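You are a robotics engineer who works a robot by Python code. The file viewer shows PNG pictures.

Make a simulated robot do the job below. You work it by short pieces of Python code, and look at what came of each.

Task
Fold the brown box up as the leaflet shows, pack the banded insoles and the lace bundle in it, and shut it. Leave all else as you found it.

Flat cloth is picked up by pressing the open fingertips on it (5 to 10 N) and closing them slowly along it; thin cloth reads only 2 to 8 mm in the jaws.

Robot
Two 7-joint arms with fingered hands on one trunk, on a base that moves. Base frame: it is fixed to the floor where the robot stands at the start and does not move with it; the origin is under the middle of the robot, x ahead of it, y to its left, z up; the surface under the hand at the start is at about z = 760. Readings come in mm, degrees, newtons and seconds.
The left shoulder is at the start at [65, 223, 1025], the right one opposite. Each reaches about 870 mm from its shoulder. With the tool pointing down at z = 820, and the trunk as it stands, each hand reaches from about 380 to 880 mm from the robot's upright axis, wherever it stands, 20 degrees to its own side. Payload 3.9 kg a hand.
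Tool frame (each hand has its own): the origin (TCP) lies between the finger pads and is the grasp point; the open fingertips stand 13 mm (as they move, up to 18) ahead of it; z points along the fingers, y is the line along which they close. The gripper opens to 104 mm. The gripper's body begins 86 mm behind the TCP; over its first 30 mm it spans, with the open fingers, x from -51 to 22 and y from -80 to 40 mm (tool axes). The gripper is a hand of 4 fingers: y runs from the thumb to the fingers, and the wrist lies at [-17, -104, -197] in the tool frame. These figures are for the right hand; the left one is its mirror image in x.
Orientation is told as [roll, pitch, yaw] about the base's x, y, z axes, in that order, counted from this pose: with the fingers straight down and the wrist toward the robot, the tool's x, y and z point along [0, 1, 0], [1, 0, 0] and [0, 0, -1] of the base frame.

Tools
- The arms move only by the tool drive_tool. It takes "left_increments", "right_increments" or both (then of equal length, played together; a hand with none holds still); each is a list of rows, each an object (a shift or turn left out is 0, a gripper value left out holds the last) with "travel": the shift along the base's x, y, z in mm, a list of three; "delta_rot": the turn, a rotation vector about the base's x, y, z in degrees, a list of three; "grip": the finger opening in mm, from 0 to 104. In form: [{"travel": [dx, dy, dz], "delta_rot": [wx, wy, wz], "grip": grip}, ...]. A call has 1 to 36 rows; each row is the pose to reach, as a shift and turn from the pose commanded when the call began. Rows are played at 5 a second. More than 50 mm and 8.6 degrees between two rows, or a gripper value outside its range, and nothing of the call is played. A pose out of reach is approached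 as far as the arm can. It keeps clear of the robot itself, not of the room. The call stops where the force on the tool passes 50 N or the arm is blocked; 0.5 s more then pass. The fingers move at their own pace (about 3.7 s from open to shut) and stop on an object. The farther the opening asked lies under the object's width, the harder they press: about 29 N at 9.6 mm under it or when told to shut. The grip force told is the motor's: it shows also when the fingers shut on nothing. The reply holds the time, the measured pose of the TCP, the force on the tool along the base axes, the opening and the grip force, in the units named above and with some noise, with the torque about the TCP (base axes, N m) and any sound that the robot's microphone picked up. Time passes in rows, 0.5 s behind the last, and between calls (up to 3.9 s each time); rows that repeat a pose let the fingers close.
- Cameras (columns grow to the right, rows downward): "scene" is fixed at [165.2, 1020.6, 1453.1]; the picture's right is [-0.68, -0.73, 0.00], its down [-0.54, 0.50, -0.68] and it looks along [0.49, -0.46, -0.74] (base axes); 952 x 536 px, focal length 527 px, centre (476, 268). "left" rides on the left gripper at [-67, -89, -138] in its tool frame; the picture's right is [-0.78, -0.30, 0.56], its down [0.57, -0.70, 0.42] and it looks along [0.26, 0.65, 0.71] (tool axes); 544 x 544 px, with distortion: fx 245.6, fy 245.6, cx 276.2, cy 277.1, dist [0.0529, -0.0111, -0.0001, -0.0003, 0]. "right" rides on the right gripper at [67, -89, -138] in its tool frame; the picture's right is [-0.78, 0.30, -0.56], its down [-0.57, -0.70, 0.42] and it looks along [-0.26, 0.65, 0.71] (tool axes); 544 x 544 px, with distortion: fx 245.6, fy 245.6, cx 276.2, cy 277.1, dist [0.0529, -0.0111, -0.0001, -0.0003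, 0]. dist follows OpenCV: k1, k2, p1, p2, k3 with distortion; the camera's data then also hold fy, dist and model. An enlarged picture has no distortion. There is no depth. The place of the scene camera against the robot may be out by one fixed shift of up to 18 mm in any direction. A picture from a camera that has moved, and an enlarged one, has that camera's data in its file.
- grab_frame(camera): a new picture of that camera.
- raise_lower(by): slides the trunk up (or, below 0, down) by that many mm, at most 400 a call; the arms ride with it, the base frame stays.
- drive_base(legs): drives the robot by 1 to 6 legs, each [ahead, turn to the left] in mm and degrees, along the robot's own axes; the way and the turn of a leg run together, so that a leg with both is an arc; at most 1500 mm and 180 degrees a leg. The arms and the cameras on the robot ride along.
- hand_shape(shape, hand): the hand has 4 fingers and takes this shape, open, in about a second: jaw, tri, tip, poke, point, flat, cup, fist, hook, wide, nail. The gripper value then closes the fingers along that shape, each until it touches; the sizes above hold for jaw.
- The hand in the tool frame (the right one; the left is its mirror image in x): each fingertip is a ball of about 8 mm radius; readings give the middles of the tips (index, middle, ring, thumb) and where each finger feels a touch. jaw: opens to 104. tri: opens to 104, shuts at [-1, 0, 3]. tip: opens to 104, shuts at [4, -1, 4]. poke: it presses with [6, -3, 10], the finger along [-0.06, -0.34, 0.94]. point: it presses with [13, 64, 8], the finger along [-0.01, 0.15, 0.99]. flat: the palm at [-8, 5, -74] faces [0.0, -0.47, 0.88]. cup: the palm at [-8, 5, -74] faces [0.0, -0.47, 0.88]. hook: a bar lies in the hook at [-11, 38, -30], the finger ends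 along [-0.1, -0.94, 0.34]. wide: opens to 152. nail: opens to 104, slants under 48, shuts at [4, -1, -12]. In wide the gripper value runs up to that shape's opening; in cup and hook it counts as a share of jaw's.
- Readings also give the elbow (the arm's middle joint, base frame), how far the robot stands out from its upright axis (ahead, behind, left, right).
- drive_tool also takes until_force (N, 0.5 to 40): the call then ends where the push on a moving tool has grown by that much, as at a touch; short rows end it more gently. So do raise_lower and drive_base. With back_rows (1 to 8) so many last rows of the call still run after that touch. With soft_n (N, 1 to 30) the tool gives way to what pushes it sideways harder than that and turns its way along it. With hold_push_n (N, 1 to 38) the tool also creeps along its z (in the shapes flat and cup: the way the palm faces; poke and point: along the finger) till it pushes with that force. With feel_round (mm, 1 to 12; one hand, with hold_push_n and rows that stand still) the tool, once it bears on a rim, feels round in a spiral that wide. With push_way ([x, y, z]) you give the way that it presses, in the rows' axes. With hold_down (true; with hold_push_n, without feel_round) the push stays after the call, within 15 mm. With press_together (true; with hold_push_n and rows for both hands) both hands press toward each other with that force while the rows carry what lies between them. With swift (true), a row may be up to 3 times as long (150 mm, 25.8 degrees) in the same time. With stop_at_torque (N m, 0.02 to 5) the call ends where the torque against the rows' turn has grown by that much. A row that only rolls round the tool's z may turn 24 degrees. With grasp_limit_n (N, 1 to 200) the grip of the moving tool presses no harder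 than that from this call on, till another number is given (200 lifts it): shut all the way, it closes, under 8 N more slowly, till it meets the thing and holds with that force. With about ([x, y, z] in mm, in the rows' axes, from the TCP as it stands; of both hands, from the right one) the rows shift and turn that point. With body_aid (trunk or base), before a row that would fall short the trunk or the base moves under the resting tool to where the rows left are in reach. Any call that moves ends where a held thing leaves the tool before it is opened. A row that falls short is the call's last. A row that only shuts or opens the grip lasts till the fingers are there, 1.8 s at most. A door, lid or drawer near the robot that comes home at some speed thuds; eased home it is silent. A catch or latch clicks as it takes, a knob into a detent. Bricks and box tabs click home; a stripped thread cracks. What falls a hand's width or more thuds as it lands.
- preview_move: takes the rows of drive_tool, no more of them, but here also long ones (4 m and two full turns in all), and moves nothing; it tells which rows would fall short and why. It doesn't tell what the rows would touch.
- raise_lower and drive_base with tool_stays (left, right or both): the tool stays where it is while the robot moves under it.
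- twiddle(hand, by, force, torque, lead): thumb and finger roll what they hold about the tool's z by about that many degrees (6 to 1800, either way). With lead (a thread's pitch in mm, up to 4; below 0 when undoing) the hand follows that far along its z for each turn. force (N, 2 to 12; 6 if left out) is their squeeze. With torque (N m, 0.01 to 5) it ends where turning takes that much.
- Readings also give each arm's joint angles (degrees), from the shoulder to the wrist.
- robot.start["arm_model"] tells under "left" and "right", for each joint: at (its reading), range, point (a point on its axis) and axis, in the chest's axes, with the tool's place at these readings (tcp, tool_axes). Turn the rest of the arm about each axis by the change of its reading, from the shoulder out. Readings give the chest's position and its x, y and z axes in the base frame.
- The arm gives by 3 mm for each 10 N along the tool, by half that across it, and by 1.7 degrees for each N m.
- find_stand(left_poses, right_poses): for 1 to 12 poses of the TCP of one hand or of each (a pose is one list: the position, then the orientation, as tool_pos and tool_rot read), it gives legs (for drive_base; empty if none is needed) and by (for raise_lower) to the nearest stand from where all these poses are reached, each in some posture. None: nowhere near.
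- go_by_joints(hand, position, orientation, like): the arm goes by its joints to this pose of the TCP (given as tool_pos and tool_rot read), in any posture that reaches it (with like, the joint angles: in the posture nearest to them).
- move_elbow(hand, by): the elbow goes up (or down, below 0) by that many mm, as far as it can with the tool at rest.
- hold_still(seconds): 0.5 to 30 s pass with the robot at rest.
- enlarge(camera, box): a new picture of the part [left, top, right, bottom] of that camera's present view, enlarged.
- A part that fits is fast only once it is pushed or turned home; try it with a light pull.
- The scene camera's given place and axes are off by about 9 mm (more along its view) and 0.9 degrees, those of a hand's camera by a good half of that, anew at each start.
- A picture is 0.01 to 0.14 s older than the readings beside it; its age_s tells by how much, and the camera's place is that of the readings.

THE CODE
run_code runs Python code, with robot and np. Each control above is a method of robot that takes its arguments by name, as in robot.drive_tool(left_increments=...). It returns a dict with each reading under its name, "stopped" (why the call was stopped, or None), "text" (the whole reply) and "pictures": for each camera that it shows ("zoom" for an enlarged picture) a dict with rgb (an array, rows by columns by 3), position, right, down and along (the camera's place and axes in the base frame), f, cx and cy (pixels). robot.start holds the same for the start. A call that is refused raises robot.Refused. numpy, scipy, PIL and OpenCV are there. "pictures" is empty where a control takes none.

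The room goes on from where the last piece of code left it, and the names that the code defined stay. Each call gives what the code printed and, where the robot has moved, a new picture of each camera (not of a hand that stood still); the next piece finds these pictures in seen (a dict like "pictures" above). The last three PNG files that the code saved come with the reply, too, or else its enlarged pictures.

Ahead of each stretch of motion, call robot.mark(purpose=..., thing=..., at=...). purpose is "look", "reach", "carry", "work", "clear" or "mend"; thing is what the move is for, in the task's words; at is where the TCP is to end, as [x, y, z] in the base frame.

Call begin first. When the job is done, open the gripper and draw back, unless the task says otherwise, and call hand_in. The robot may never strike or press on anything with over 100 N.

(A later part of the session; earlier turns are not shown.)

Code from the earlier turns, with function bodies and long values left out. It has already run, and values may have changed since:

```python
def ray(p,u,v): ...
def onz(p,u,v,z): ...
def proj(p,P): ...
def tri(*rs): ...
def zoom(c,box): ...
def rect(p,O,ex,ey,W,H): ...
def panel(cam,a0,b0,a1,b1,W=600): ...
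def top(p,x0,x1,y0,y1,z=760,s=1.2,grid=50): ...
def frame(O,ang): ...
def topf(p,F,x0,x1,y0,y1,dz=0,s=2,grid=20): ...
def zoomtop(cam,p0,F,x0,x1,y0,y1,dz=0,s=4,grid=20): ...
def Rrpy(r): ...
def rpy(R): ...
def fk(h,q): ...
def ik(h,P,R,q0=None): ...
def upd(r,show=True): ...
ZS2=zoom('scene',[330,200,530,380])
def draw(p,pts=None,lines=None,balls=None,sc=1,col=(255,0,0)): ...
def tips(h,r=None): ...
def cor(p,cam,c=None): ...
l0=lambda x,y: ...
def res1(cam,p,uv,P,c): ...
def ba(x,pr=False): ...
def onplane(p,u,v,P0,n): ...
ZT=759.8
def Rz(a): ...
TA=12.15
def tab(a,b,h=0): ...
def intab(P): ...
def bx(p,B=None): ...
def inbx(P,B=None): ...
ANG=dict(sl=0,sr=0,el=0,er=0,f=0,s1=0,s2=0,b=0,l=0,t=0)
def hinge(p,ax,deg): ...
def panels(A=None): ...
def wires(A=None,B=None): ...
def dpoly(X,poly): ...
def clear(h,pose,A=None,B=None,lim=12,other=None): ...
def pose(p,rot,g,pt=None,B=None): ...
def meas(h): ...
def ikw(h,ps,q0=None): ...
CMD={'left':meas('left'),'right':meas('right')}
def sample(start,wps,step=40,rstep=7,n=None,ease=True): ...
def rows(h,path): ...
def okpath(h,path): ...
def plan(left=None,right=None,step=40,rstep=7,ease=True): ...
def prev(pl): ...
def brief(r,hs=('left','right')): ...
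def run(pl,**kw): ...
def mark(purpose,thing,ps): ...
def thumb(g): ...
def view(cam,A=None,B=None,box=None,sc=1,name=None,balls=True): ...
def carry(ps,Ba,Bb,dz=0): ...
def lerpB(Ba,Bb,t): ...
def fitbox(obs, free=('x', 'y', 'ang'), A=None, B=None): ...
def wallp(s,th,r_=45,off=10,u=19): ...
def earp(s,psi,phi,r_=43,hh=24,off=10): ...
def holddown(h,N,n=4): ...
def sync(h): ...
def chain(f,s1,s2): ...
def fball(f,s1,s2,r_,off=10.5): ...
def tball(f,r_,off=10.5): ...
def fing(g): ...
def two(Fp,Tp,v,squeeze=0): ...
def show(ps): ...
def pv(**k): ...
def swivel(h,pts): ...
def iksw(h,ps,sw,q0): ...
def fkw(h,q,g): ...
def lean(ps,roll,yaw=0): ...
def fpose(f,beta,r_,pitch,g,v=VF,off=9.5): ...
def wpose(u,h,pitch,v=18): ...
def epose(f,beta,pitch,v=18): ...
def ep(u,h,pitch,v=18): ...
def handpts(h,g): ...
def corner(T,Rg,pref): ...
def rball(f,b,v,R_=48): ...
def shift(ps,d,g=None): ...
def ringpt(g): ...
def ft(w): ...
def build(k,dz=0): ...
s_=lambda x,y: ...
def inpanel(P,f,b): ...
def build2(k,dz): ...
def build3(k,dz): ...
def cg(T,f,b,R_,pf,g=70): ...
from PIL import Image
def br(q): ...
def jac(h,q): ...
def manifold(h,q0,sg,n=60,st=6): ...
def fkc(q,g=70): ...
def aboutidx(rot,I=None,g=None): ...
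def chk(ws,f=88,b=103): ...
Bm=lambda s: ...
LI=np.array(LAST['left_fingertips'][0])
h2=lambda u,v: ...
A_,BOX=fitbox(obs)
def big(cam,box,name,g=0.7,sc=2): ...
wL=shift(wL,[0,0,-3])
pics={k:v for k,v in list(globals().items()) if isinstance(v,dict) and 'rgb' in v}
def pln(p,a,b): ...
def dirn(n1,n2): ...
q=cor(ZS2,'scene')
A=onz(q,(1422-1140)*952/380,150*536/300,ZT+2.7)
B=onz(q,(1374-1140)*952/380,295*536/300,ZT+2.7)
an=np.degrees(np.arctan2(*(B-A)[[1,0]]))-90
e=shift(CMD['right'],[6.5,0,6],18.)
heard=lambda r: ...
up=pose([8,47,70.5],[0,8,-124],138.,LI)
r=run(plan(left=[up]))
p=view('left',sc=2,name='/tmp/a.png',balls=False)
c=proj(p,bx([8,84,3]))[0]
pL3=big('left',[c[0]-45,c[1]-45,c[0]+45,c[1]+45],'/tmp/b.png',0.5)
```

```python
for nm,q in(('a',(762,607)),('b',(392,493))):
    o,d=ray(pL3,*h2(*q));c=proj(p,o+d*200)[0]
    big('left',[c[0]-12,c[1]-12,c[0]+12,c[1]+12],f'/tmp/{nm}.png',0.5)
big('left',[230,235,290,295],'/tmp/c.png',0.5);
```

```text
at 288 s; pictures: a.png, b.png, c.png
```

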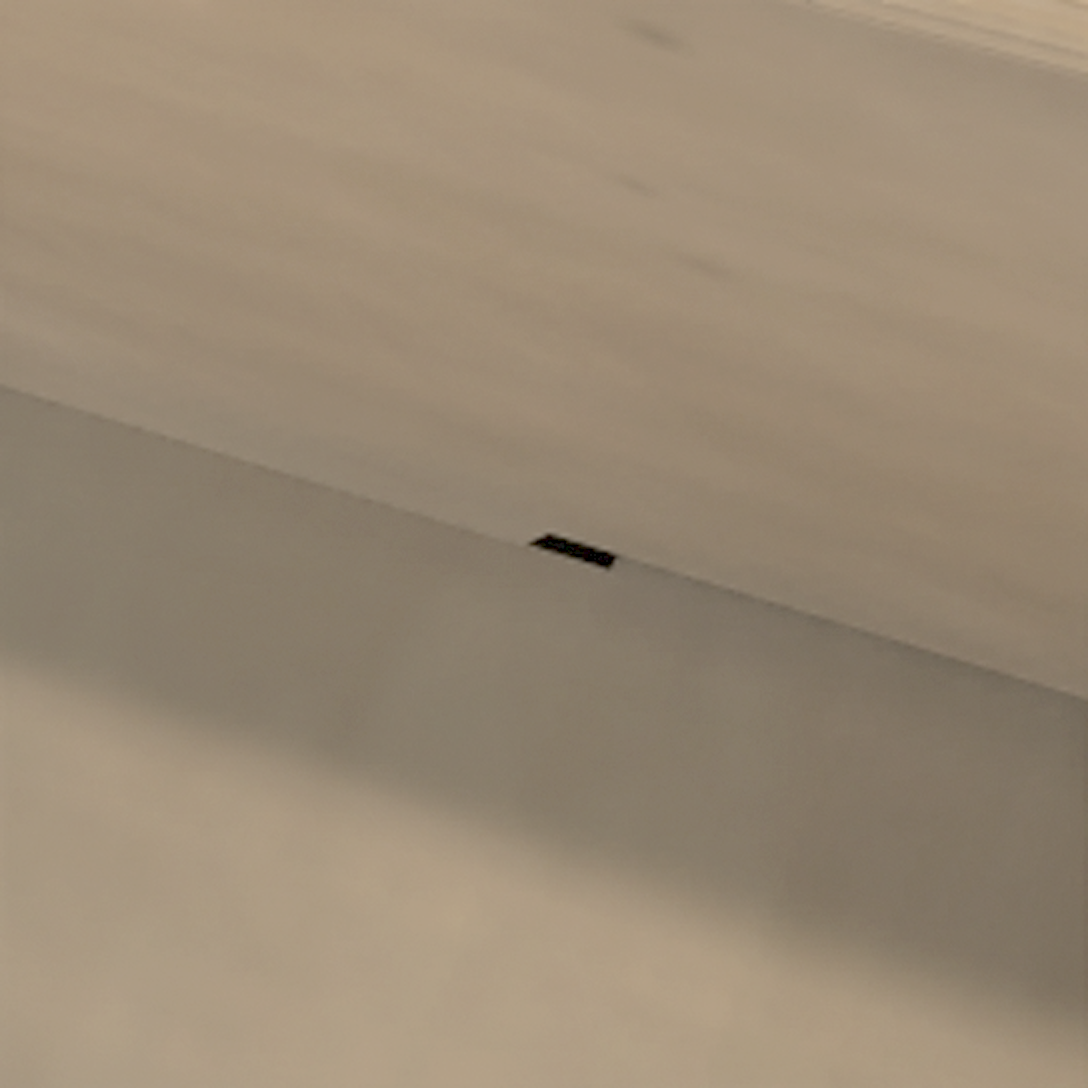

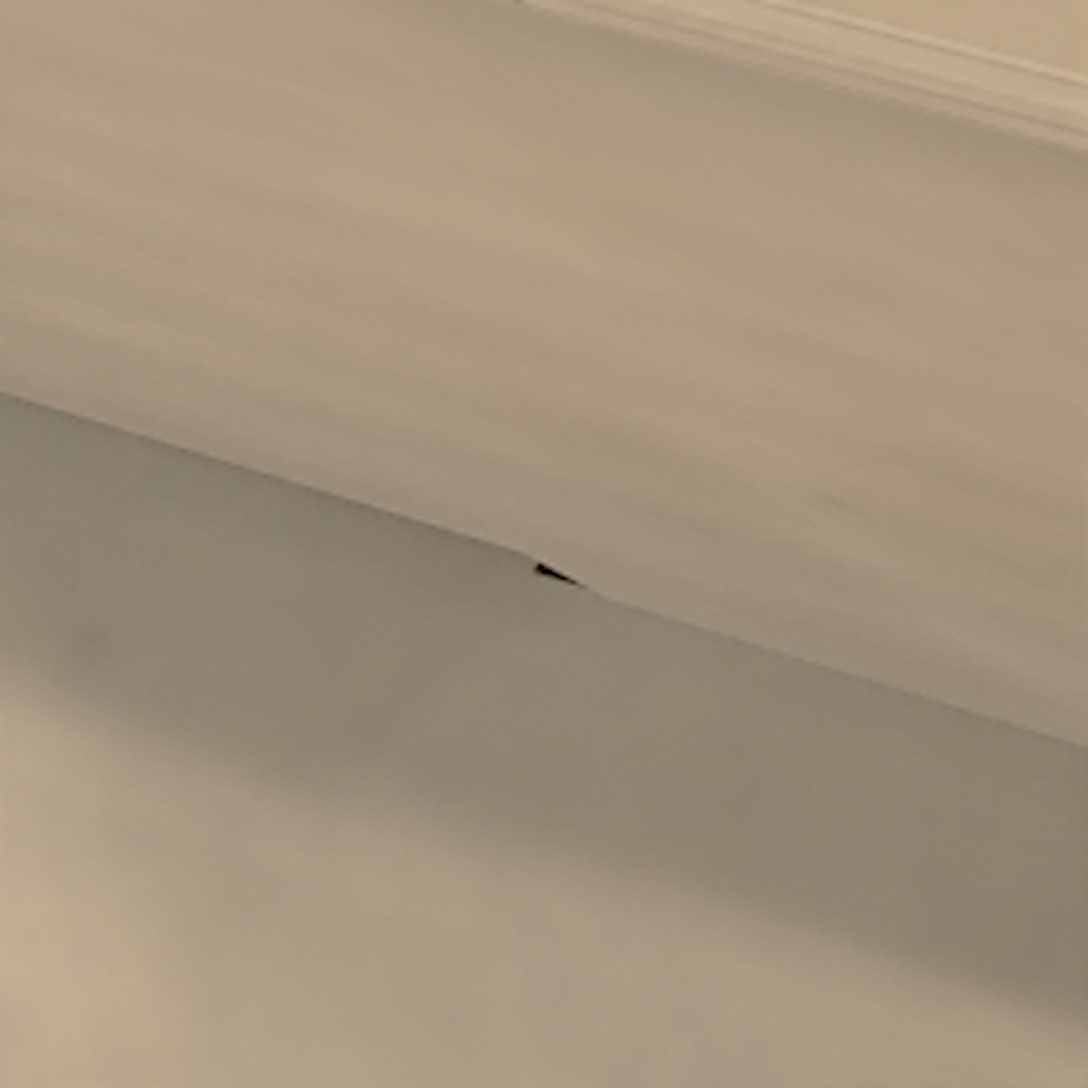

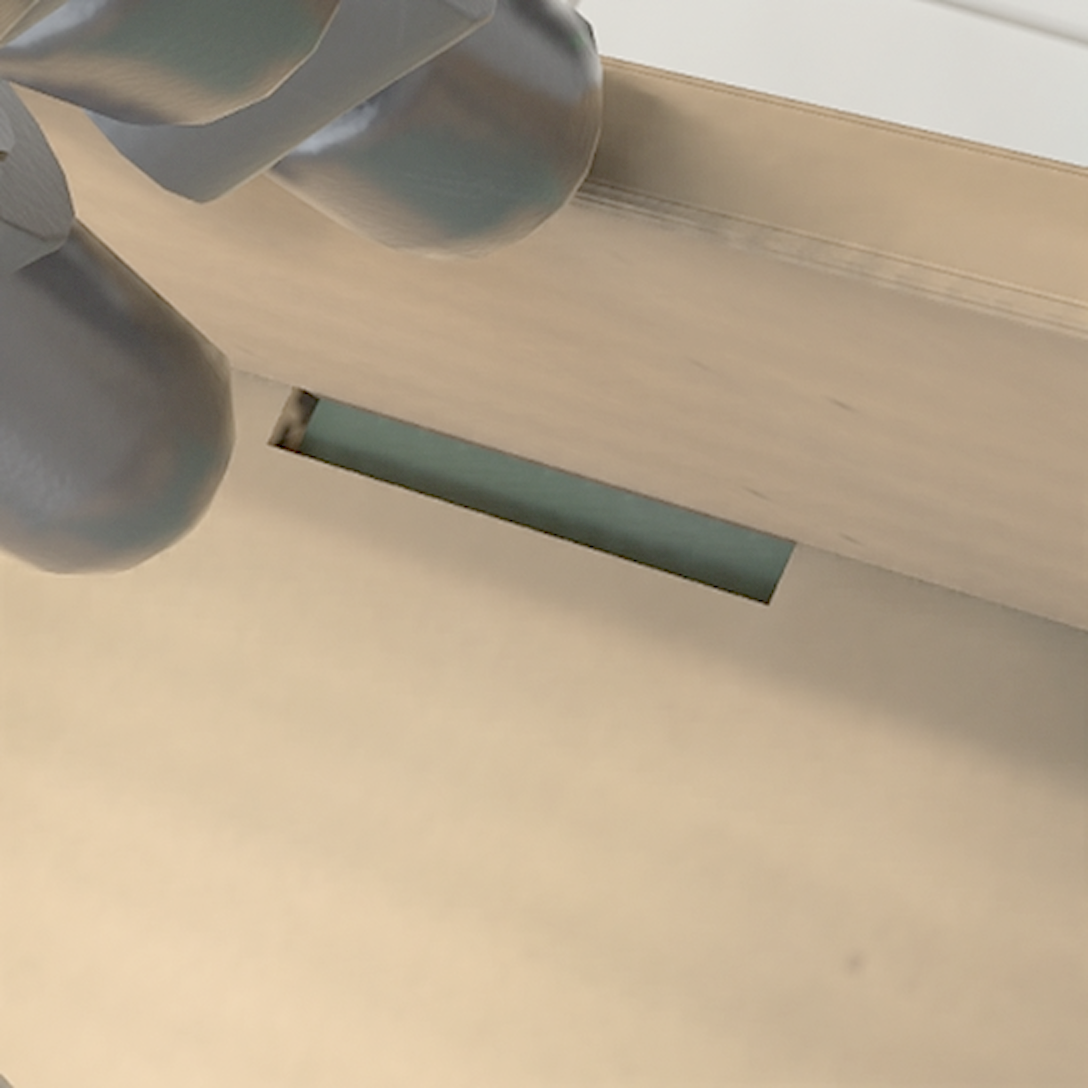

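```python
pS=cor(robot.grab_frame(camera='scene')['pictures']['scene'],'scene')
obs=[(pS,(326,281),'flap',4),(pS,(356,286),'lid',2),(pS,(418,315.5),'back',2),(p,h2(546,533),np.array([10.5,22.8,2.7])),(p,h2(492,516),np.array([10.5,-22.8,2.7])),(p,h2(771,537),np.array([0,153.3,60]))]
A_,BOX=fitbox(obs);print(intab(BOX['O']),BOX['ang']-TA,inbx(tips('left'))[0]);ANG.update(sl=91,sr=89)
ytool=CMD['left'][1][:,1].copy();ytool[2]=0
cur=inbx(CMD['left'][0]+CMD['left'][1]@LI);print(cur)
wL=shift(CMD['left'],[7.2-cur[0],0,-32]);wL=(wL[0]-5*ytool,wL[1],wL[2])
mark('work','brown box',shift(CMD['left'],[0,0,-10]))
r=run(plan(left=[wL],step=3.5,ease=False),until_force=36);print(heard(r))
pL3=big('left',[280,235,400,355],'/tmp/a.png',.5);pR3=big('right',[355,350,425,420],'/tmp/b.png');big('right',[0,0,220,220],'/tmp/c.png');
```

```text
fit {'x': np.float64(2.5), 'y': np.float64(1.8), 'ang': np.float64(3.0)} res [-0.  -0.  -0.5 -0.3  0.6 -0.3  0.2  0.1 -0.2 -0.1  0.3 -0. ]
[  19.2 -107.5    0. ] 3.3247337419937555 [ 5.7 44.5 71.8]
[ 7.6 45.5 70.5]
t 290.2 stopped: None {'left_touch': [[-14.2, 80.7, -8.7], None, None, None], 'right_touch': [[9.4, 9.7, 5.5], None, None, None], "left joints allow a turn about the tool's z of": [20.0, -90.0]}
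  left box [63.9 98.4 59.7] rot [   0.3    3.9 -127.6] F(box) [-2.3  2.5 28. ] gap 139.7 gf 0.0 err [0. 0. 0.]
    tips [[2.8, 43.8, 67.8], [25.0, 29.9, 61.7], [45.9, 15.0, 64.6], [110.9, 160.1, 74.5]] q [  85.   33. -120.   37.  -19.   81.   55.]
  right box [  1.6 -90.5  20.3] rot [0.3 9.8 3.9] F(box) [ 0.1 -0.   0.2] gap 16.4 gf 0.1 err [ 2.9  0.3 -1.6]
    tips [[17.6, -81.5, 13.3], [18.3, -100.0, 13.6], [20.0, -120.6, 17.4], [-15.6, -91.3, 20.0]] q [ 42.  40. -58. 106.  33. -78.  63.]
[]
at 290 s; pictures: scene, left, a.png, b.png, c.png
```

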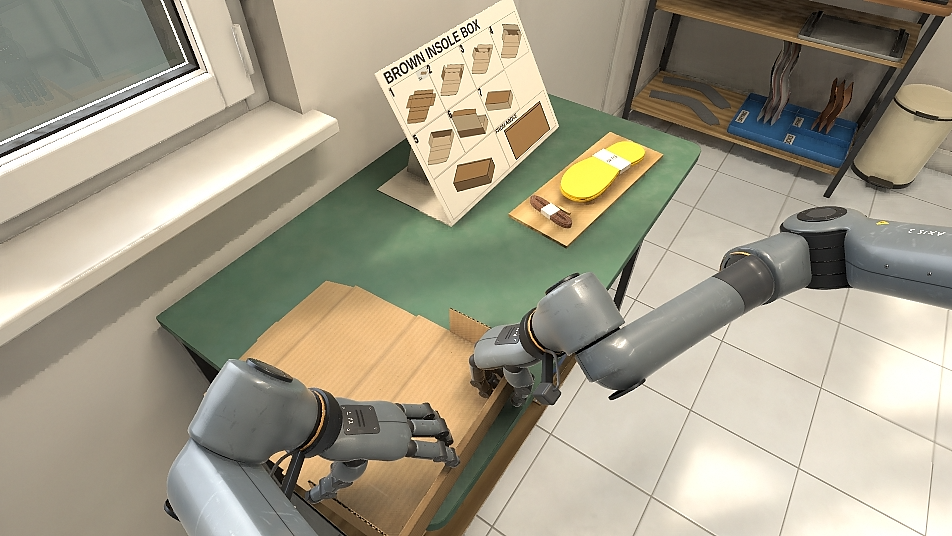

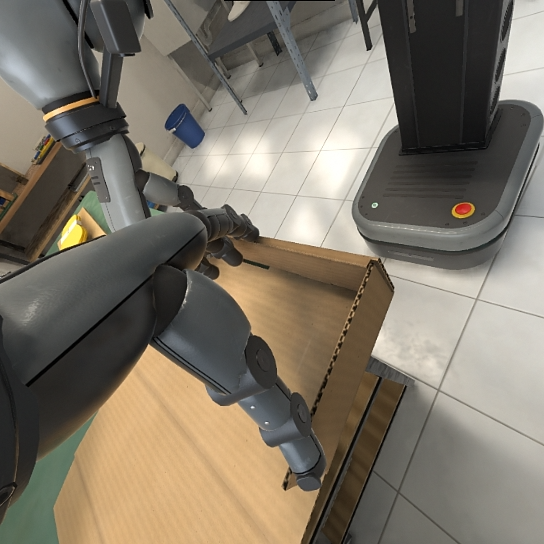

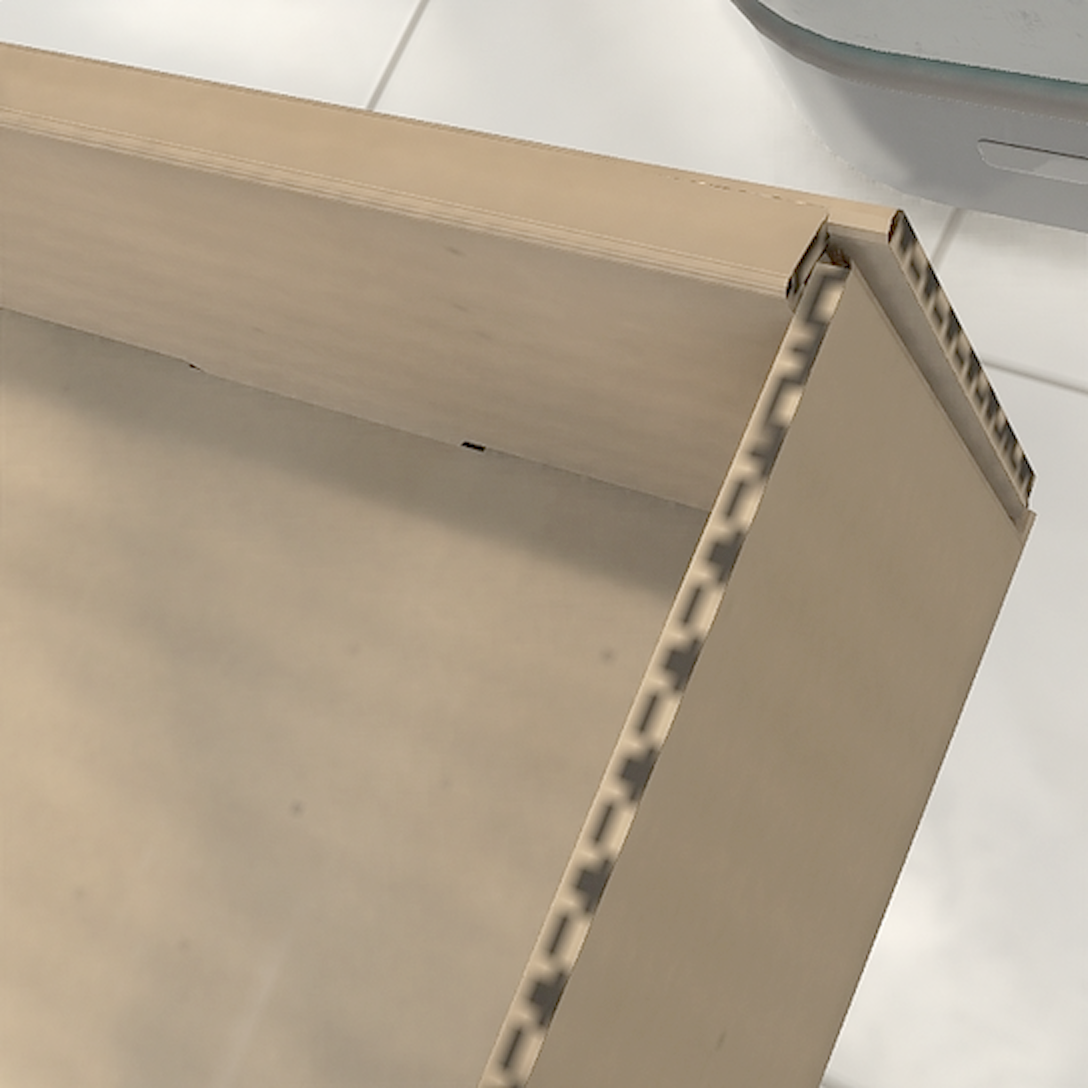

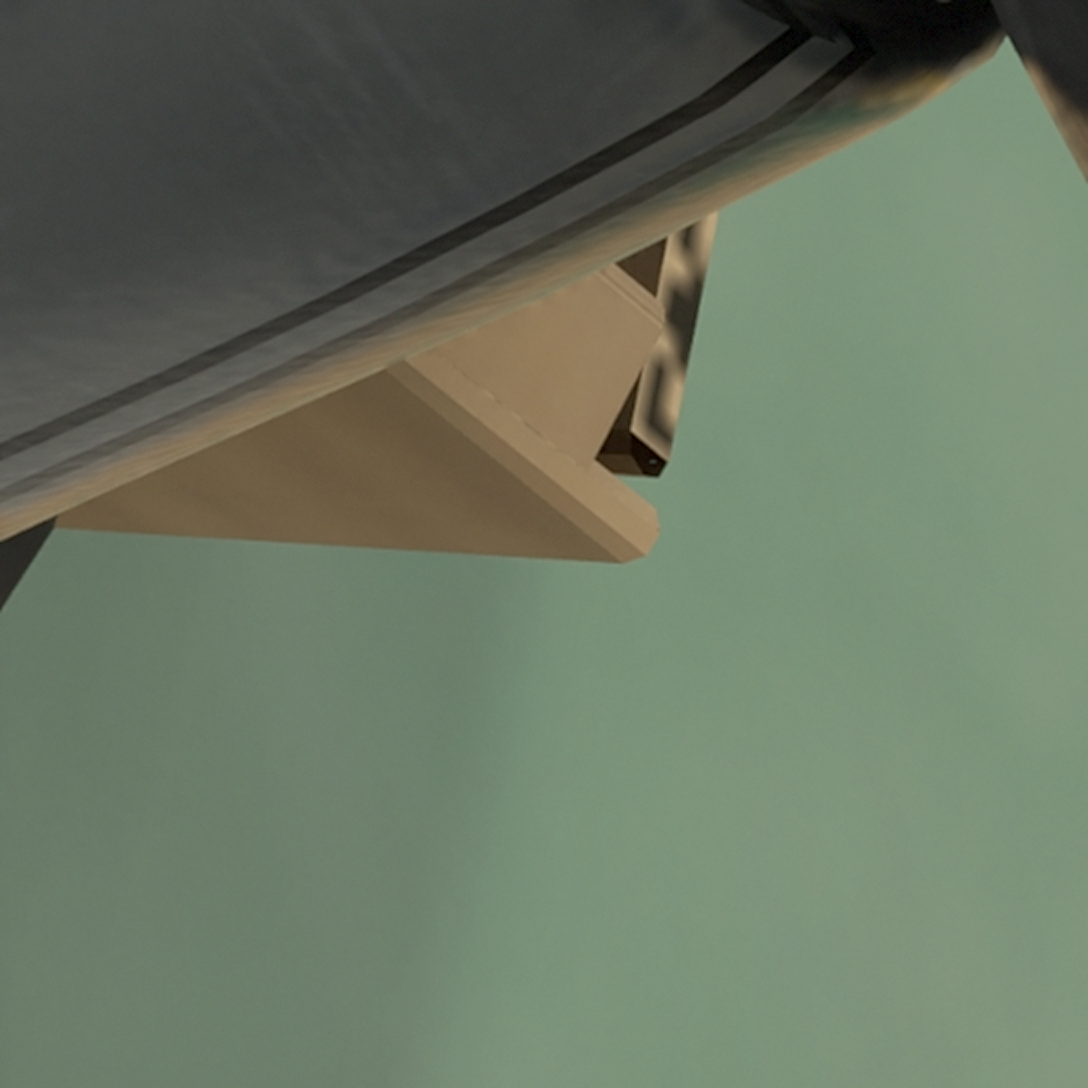

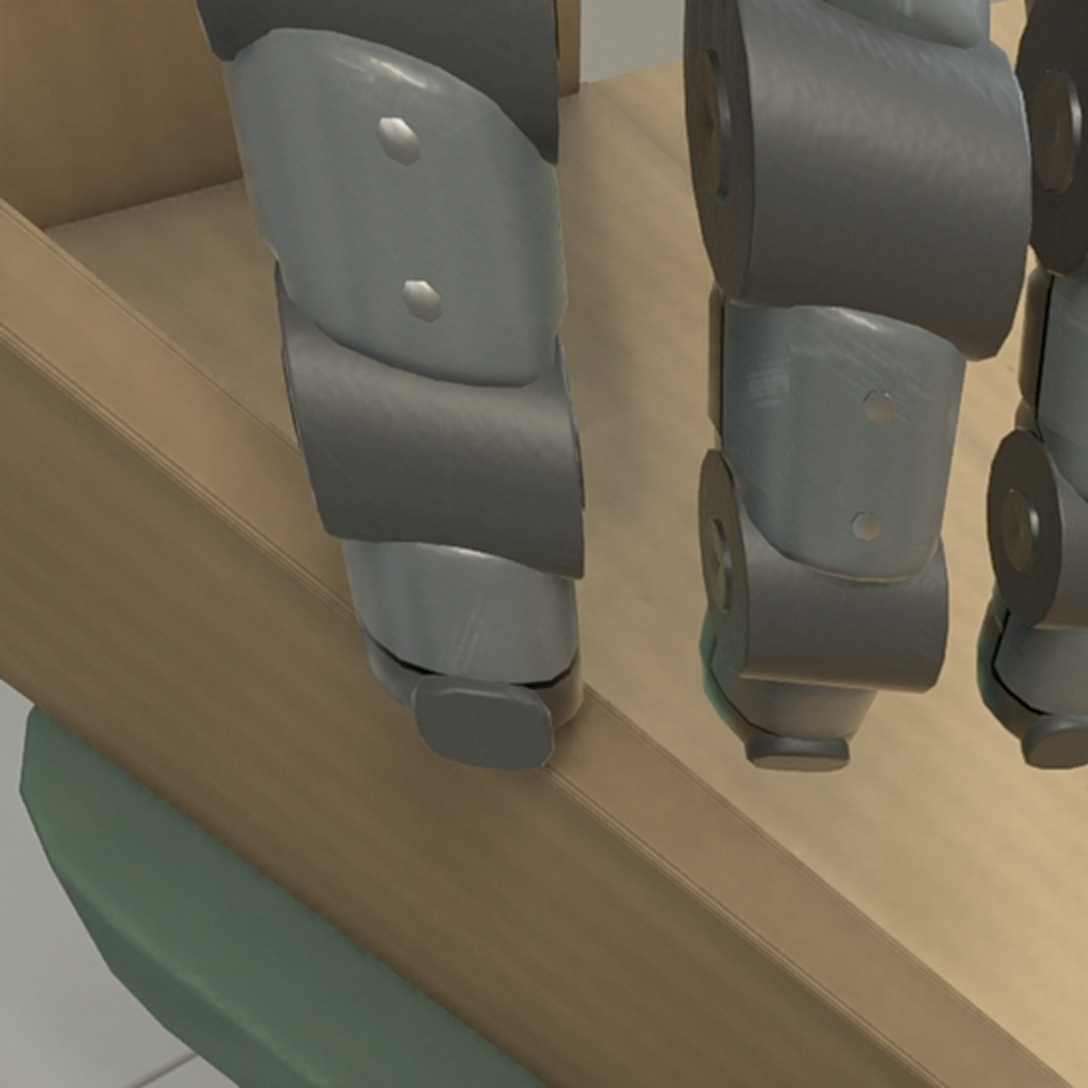

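```python
big('left',[355,245,395,285],'/tmp/a.png',.5)
CMD['left']=wL
LT=np.array([0,-76,-8.5])
def lthumb(p,rot): return pose(p,rot,138.,LT)
WP=[pose([6,42,80],[0,6,-120],138.,LI),lthumb([52,134,78],[0,0,-103]),lthumb([43,134,51],[0,-9,-99]),lthumb([43,156,51],[0,-9,-99])]
for w in WP: print(show(w),inbx(w[0]+w[1]@LI),inbx(w[0]+w[1]@LT),clear('left',w,other=meas('right')))
print(pv(left=WP))
```

```text
(array([56.4, 99.7, 79.7]), array([   0.,    6., -120.]), 138.0) [ 6. 42. 80.] [ 93.7 164.4  96.1] ['strip-index 11', 'inner-index 11']
(array([34.9, 59.9, 69.5]), array([   0.,    0., -103.]), 138.0) [ 3.7 -9.5 77.7] [ 52. 134.  78.] ['front-index 10', 'strip-index 8', 'inner-index 8', 'HAND-ring 35']
(array([31. , 58.5, 54.5]), array([  0.,  -9., -99.]), 138.0) [  5.1 -10.7  74.3] [ 43. 134.  51.] ['sidel-thumb 8', 'front-index 7', 'strip-index 5', 'inner-index 5', 'HAND-ring 39']
(array([31. , 80.5, 54.5]), array([  0.,  -9., -99.]), 138.0) [ 5.1 11.3 74.3] [ 43. 156.  51.] ['sidel-thumb -5', 'front-index 7', 'strip-index 5', 'inner-index 5']
9/1 every row is in reach
at 290 s; pictures: scene, a.png
```

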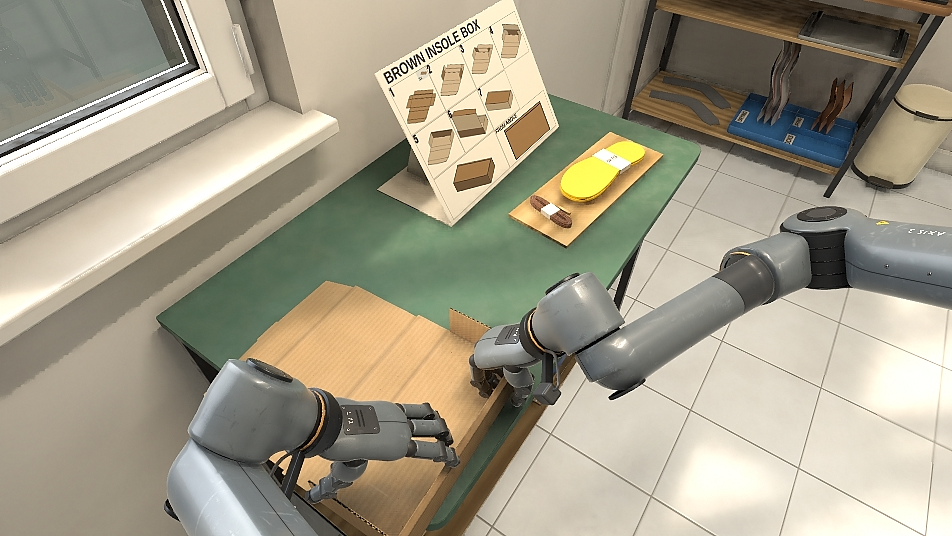

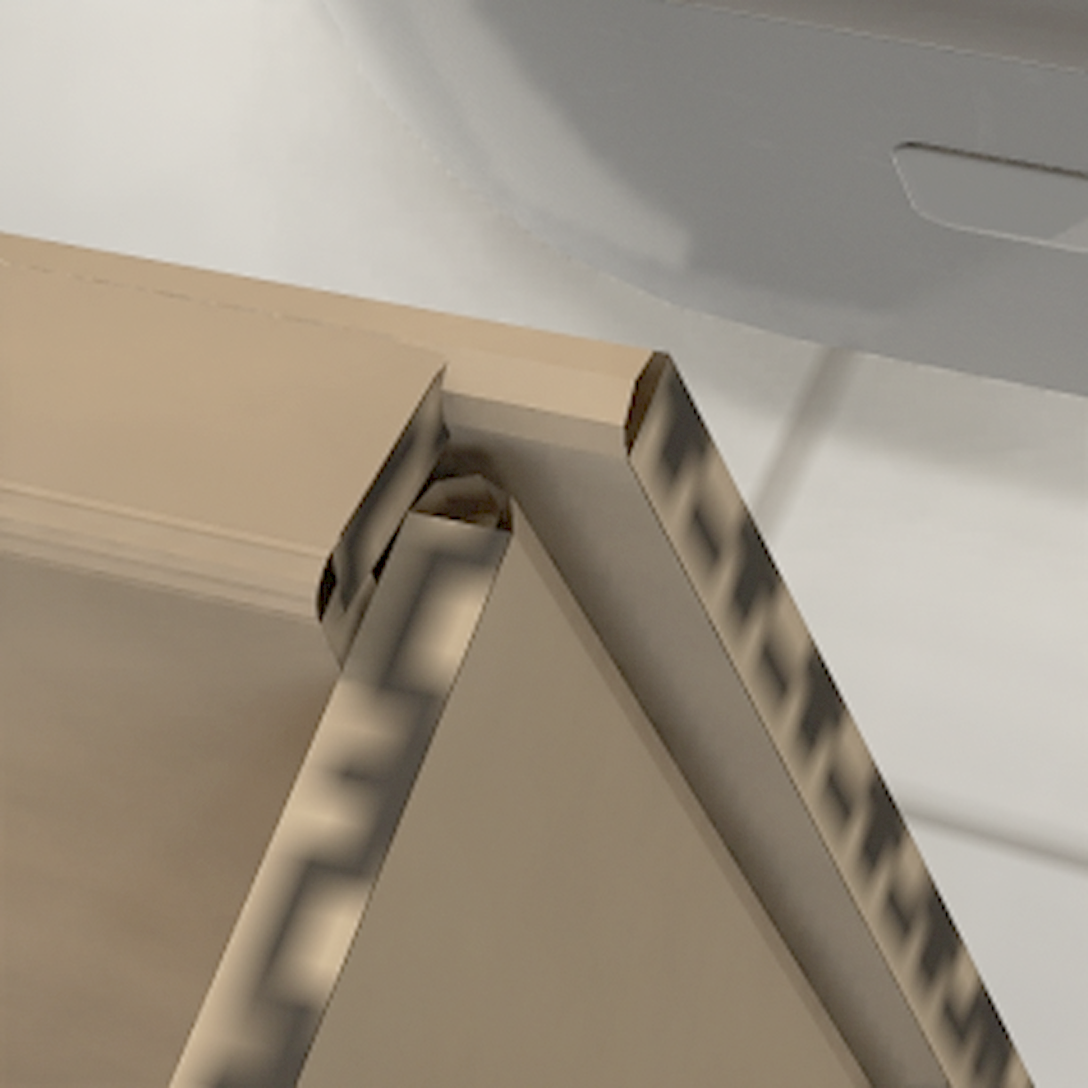

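```python
CMD['right']=(meas('right')[0],CMD['right'][1],18.)
mark('mend','brown box',WP[2])
pl=plan(left=WP[:3],step=16);n=len(pl['left']);pl['right']=[shift(CMD['right'],[-1*min(1,i/3),0,4*min(1,i/3)],0.) for i in range(1,n+1)]
r=run(pl,grasp_limit_n=200);sync('left');print(heard(r))
if r['right_grasp_force']<20:
    r=upd(robot.drive_tool(right_increments=[dict(grip=0)]),False);brief(r);print(heard(r))
view('left',sc=2,name='/tmp/a.png');
```

```text
t 293.5 stopped: None {'right_touch': [[8.8, 9.2, 5.1], [-9.7, 6.3, 3.4], [-28.8, 2.2, 0.3], [-1.1, -1.8, 0.8]], "left joints allow a turn about the tool's z of": [360.0, -240.0], "right joints allow a turn about the tool's z of": [120.0, -150.0]}
  left box [30.6 60.2 55.5] rot [  0.1  -9.  -99.4] F(box) [0.  0.1 0.7] gap 137.8 gf 0.0 err [-0.5  1.7  1. ]
    tips [[5.0, -10.0, 75.3], [29.1, -16.2, 74.8], [54.7, -18.8, 77.3], [44.3, 137.7, 52.9]] q [  82.   50. -112.   67.  -11.   54.   72.]
  right box [ -1.6 -90.9  25.3] rot [0.4 9.8 3.9] F(box) [0.1 0.2 0.3] gap 3.9 gf 29.7 err [-2.2 -0.4  1. ]
    tips [[11.2, -81.5, 18.9], [9.1, -101.4, 19.0], [6.7, -120.9, 24.1], [-9.8, -91.5, 25.4]] q [ 42.  41. -58. 107.  33. -79.  63.]
[]
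at 294 s; pictures: scene, right, left, a.png
```

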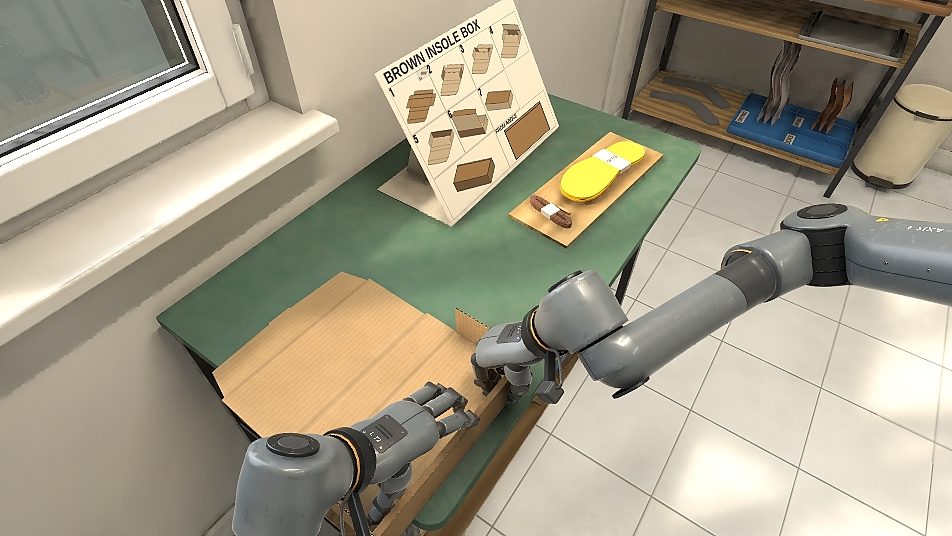

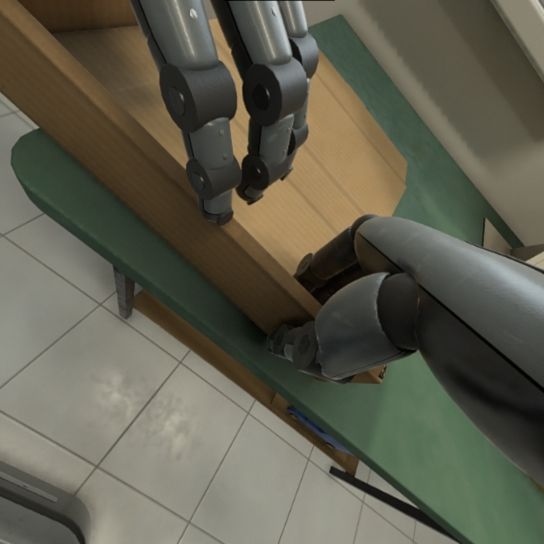

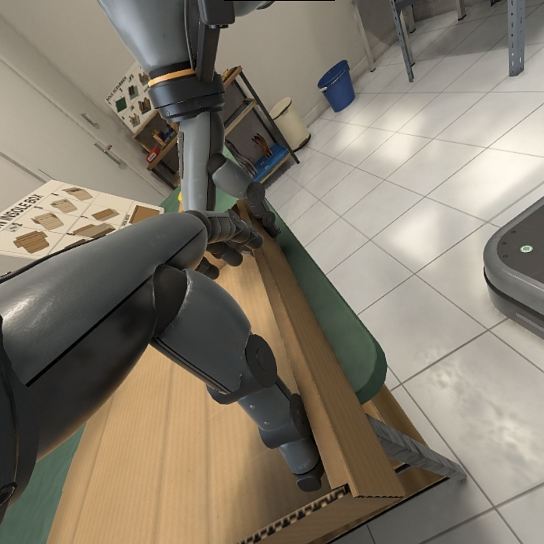

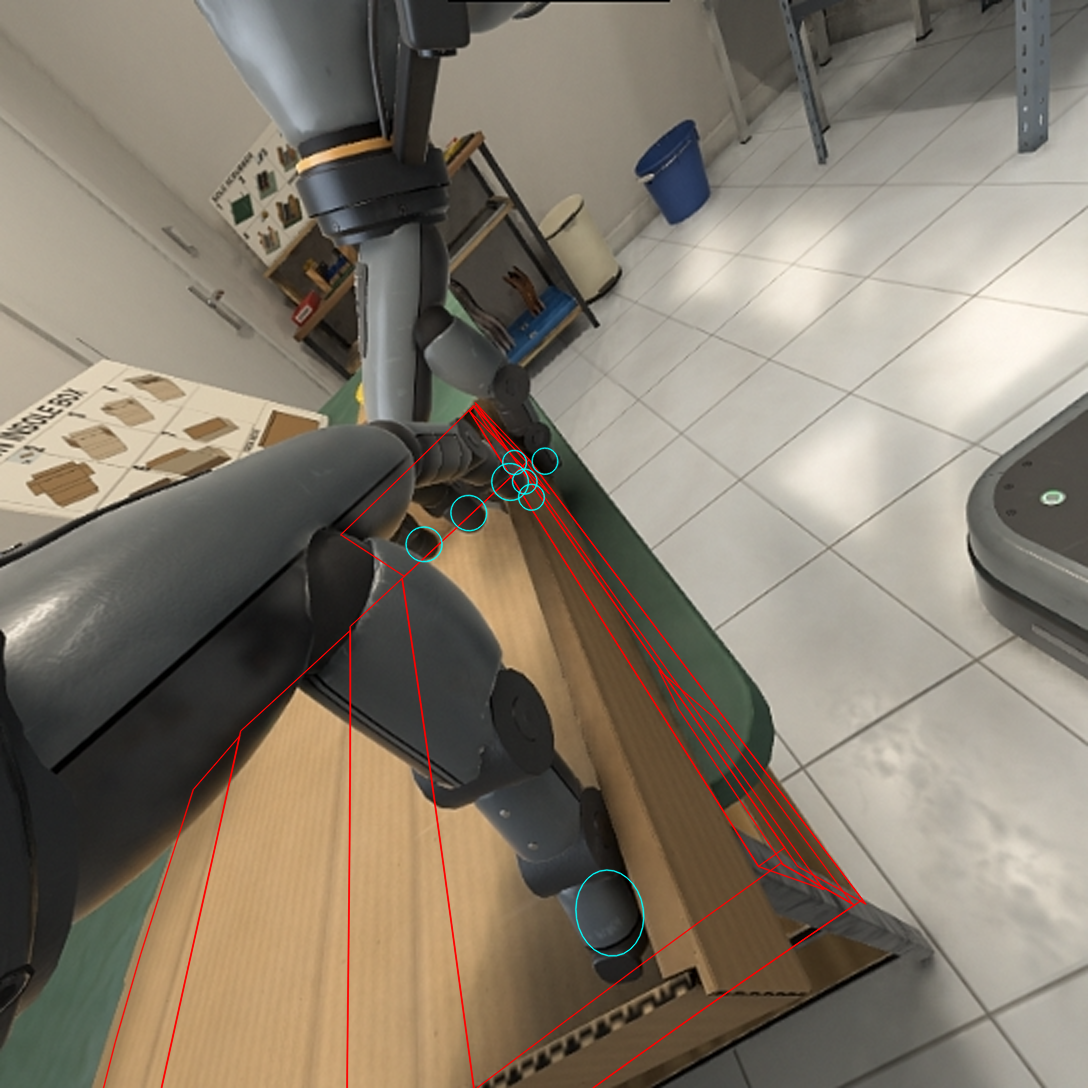

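```python
pS=cor(robot.grab_frame(camera='scene')['pictures']['scene'],'scene');p=cor(robot.grab_frame(camera='left')['pictures']['left'],'left')
obs=[(pS,(343,271),'flap',4),(pS,(372,279.5),'lid',2),(pS,(427,313),'back',2),(pS,(214,373),'flap',1),(pS,(223,402),'lid',1),(p,h2(712,993),np.array([0,154.4,59.7]))]
A_,BOX=fitbox(obs);print(intab(BOX['O']),BOX['ang']-TA,inbx(tips('left')))
tv=inbx(tips('left'))[3][1];w=shift(CMD['left'],[4,141-tv+17,0]);mark('mend','brown box',w)
r=run(plan(left=[w],step=2.5,ease=False),until_force=14);print(heard(r))
big('left',[280,430,394,544],'/tmp/a.png',.6);pR3=big('right',[350,345,420,415],'/tmp/b.png')
```

```text
fit {'x': np.float64(3.9), 'y': np.float64(9.7), 'ang': np.float64(-6.2)} res [-0.7  1.3 -2.3 -1.1  2.1  0.4 -0.9 -1.4 -0.3 -3.2  3.8 -0.7]
[ 25.1 -98.9   0. ] -2.9078493982636697 [[  0.6 -18.4  75.3]
 [ 25.2 -21.9  74.8]
 [ 51.  -21.7  77.3]
 [ 23.7 132.7  52.9]]
t 296.4 stopped: None {'left_touch': [None, None, None, [-4.3, -82.4, -2.9]], 'right_touch': [[9.2, 8.8, 4.7], [-10.4, 6.2, 5.1], [-27.9, 1.0, -0.1], [-0.1, -3.0, 0.4]], "left joints allow a turn about the tool's z of": [360.0, -240.0]}
  left box [20.5 73.3 54.8] rot [  0.   -9.4 -93.1] F(box) [ -0.9 -12.4   1.4] gap 137.7 gf 0.0 err [-1.9 -6.3 -0.7]
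    tips [[2.7, 0.8, 75.2], [27.3, -2.7, 74.6], [53.1, -2.5, 77.1], [24.4, 146.1, 48.0]] q [  81.   50. -112.   65.  -11.   57.   70.]
  right box [  1.6 -96.1  26.5] rot [ 0.6  9.7 10.5] F(box) [ 0.8 11.3  0.3] gap 4.6 gf 29.0 err [-3.3  2.7  2.2]
    tips [[13.3, -85.4, 20.1], [13.5, -105.5, 22.5], [13.3, -124.7, 25.9], [-6.3, -96.8, 25.4]] q [ 42.  40. -58. 107.  33. -79.  63.]
[]
at 296 s; pictures: scene, right, left, a.png, b.png
```

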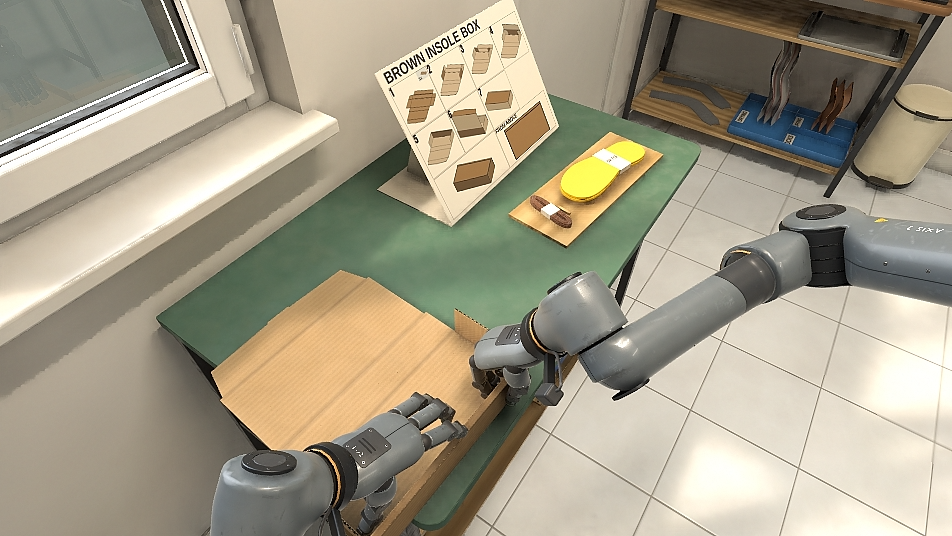

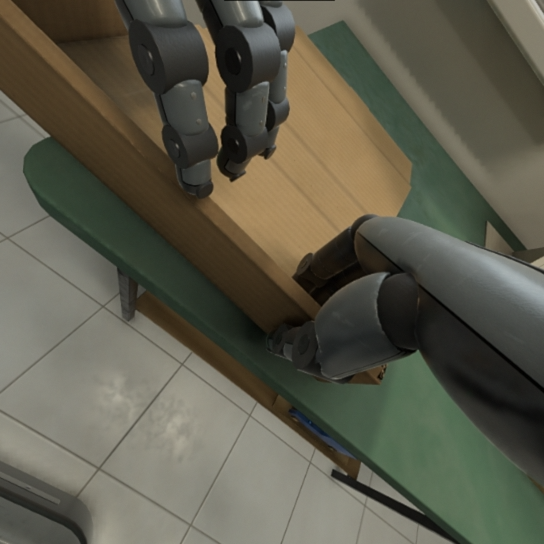

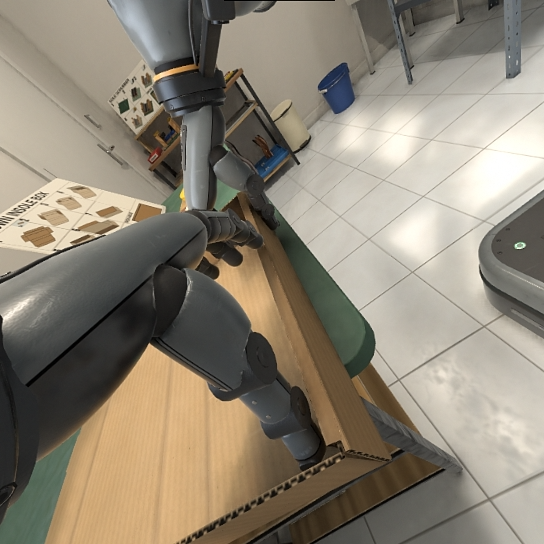

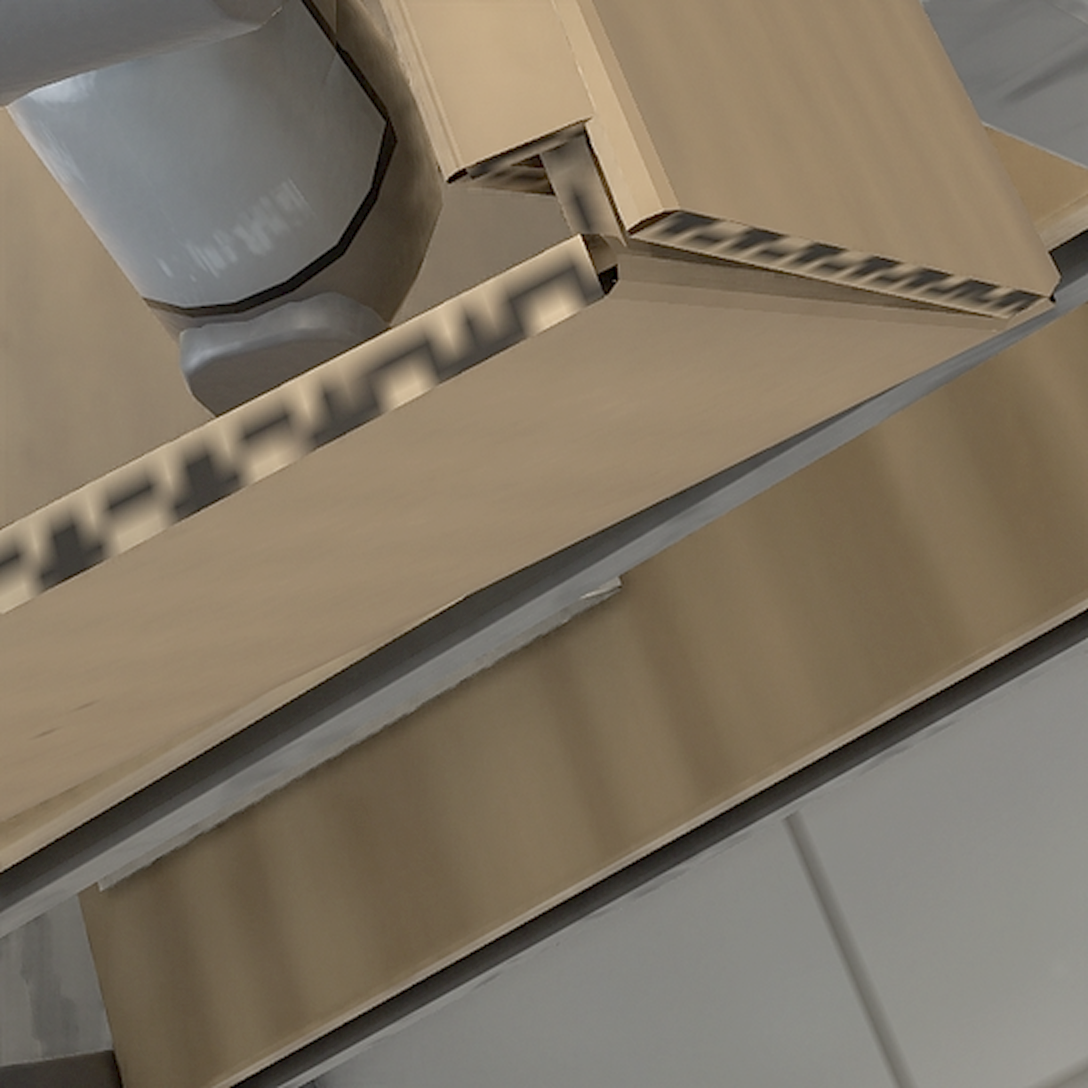

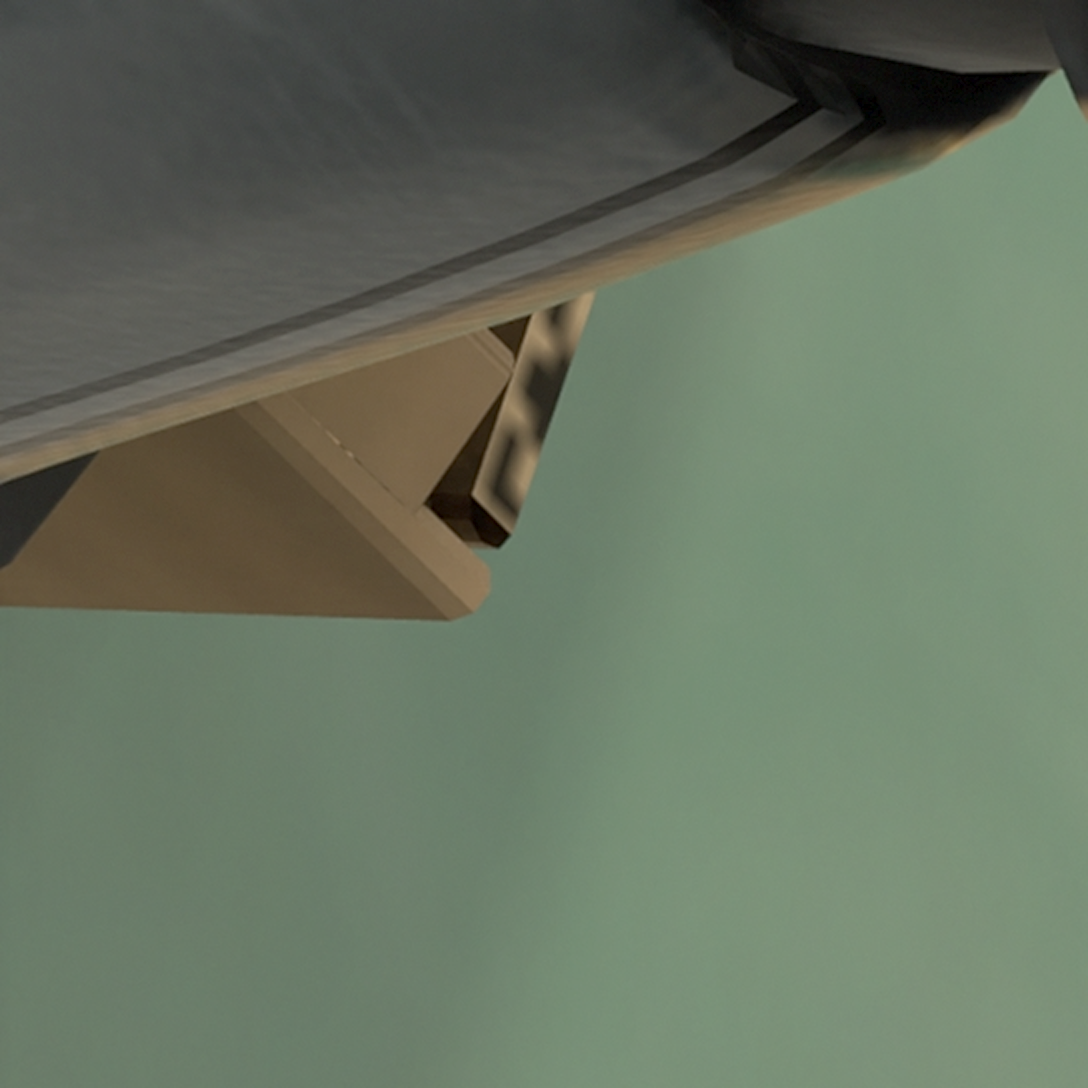

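```python
W=[pose([7,-14,76],[0,-6,-92],138.,LI),pose([7.5,-8,76],[0,10,-90],138.,LI)]
for w in W: print(inbx(w[0]+w[1]@LT),clear('left',w,other=meas('right')))
mark('mend','brown box',W[1])
pl=plan(left=W,step=10,rstep=5);n=len(pl['left']);sync('right');pl['right']=[shift(CMD['right'],[0,0,-4*i/n]) for i in range(1,n+1)]
r=run(pl,grasp_limit_n=11);print(heard(r))
p=view('left',box=[150,150,400,400],sc=2,name='/tmp/a.png');view('right',box=[100,50,350,300],sc=2,name='/tmp/b.png');
```

```text
[ 27.  135.3  60.5] ['sidel-thumb 7', 'front-index 10', 'strip-index 7', 'inner-index 7', 'HAND-middle 43']
[ 22.3 140.4 102.5] ['front-index 10', 'strip-index 7', 'inner-index 7']
t 298.5 stopped: None {'right_touch': [[8.2, 8.1, 4.8], [-10.7, 5.4, 5.2], [-29.8, 1.3, 0.6], [-0.8, -4.5, 2.1]], "left joints allow a turn about the tool's z of": [70.0, -50.0], "right joints allow a turn about the tool's z of": [100.0, -140.0]}
  left box [22.  65.9 79.3] rot [  0.   10.1 -90.1] F(box) [ 1.1 -0.2 -0.3] gap 137.9 gf 0.0 err [-0.3 -1.1 -1.6]
    tips [[8.0, -10.0, 74.0], [32.8, -11.9, 72.8], [58.5, -11.2, 75.6], [22.4, 141.1, 102.0]] q [  98.   47. -124.   71.  -22.   50.   90.]
  right box [   4.  -101.3   21.7] rot [ 0.2 10.  10.1] F(box) [-1.1  0.1  2.2] gap 5.5 gf 11.0 err [ 2.4 -5.2 -0.8]
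    tips [[14.2, -91.9, 15.3], [15.6, -110.0, 15.6], [16.0, -129.8, 20.4], [-5.8, -102.7, 19.9]] q [ 42.  40. -58. 107.  33. -79.  63.]
[]
at 299 s; pictures: scene, right, left, a.png, b.png
```

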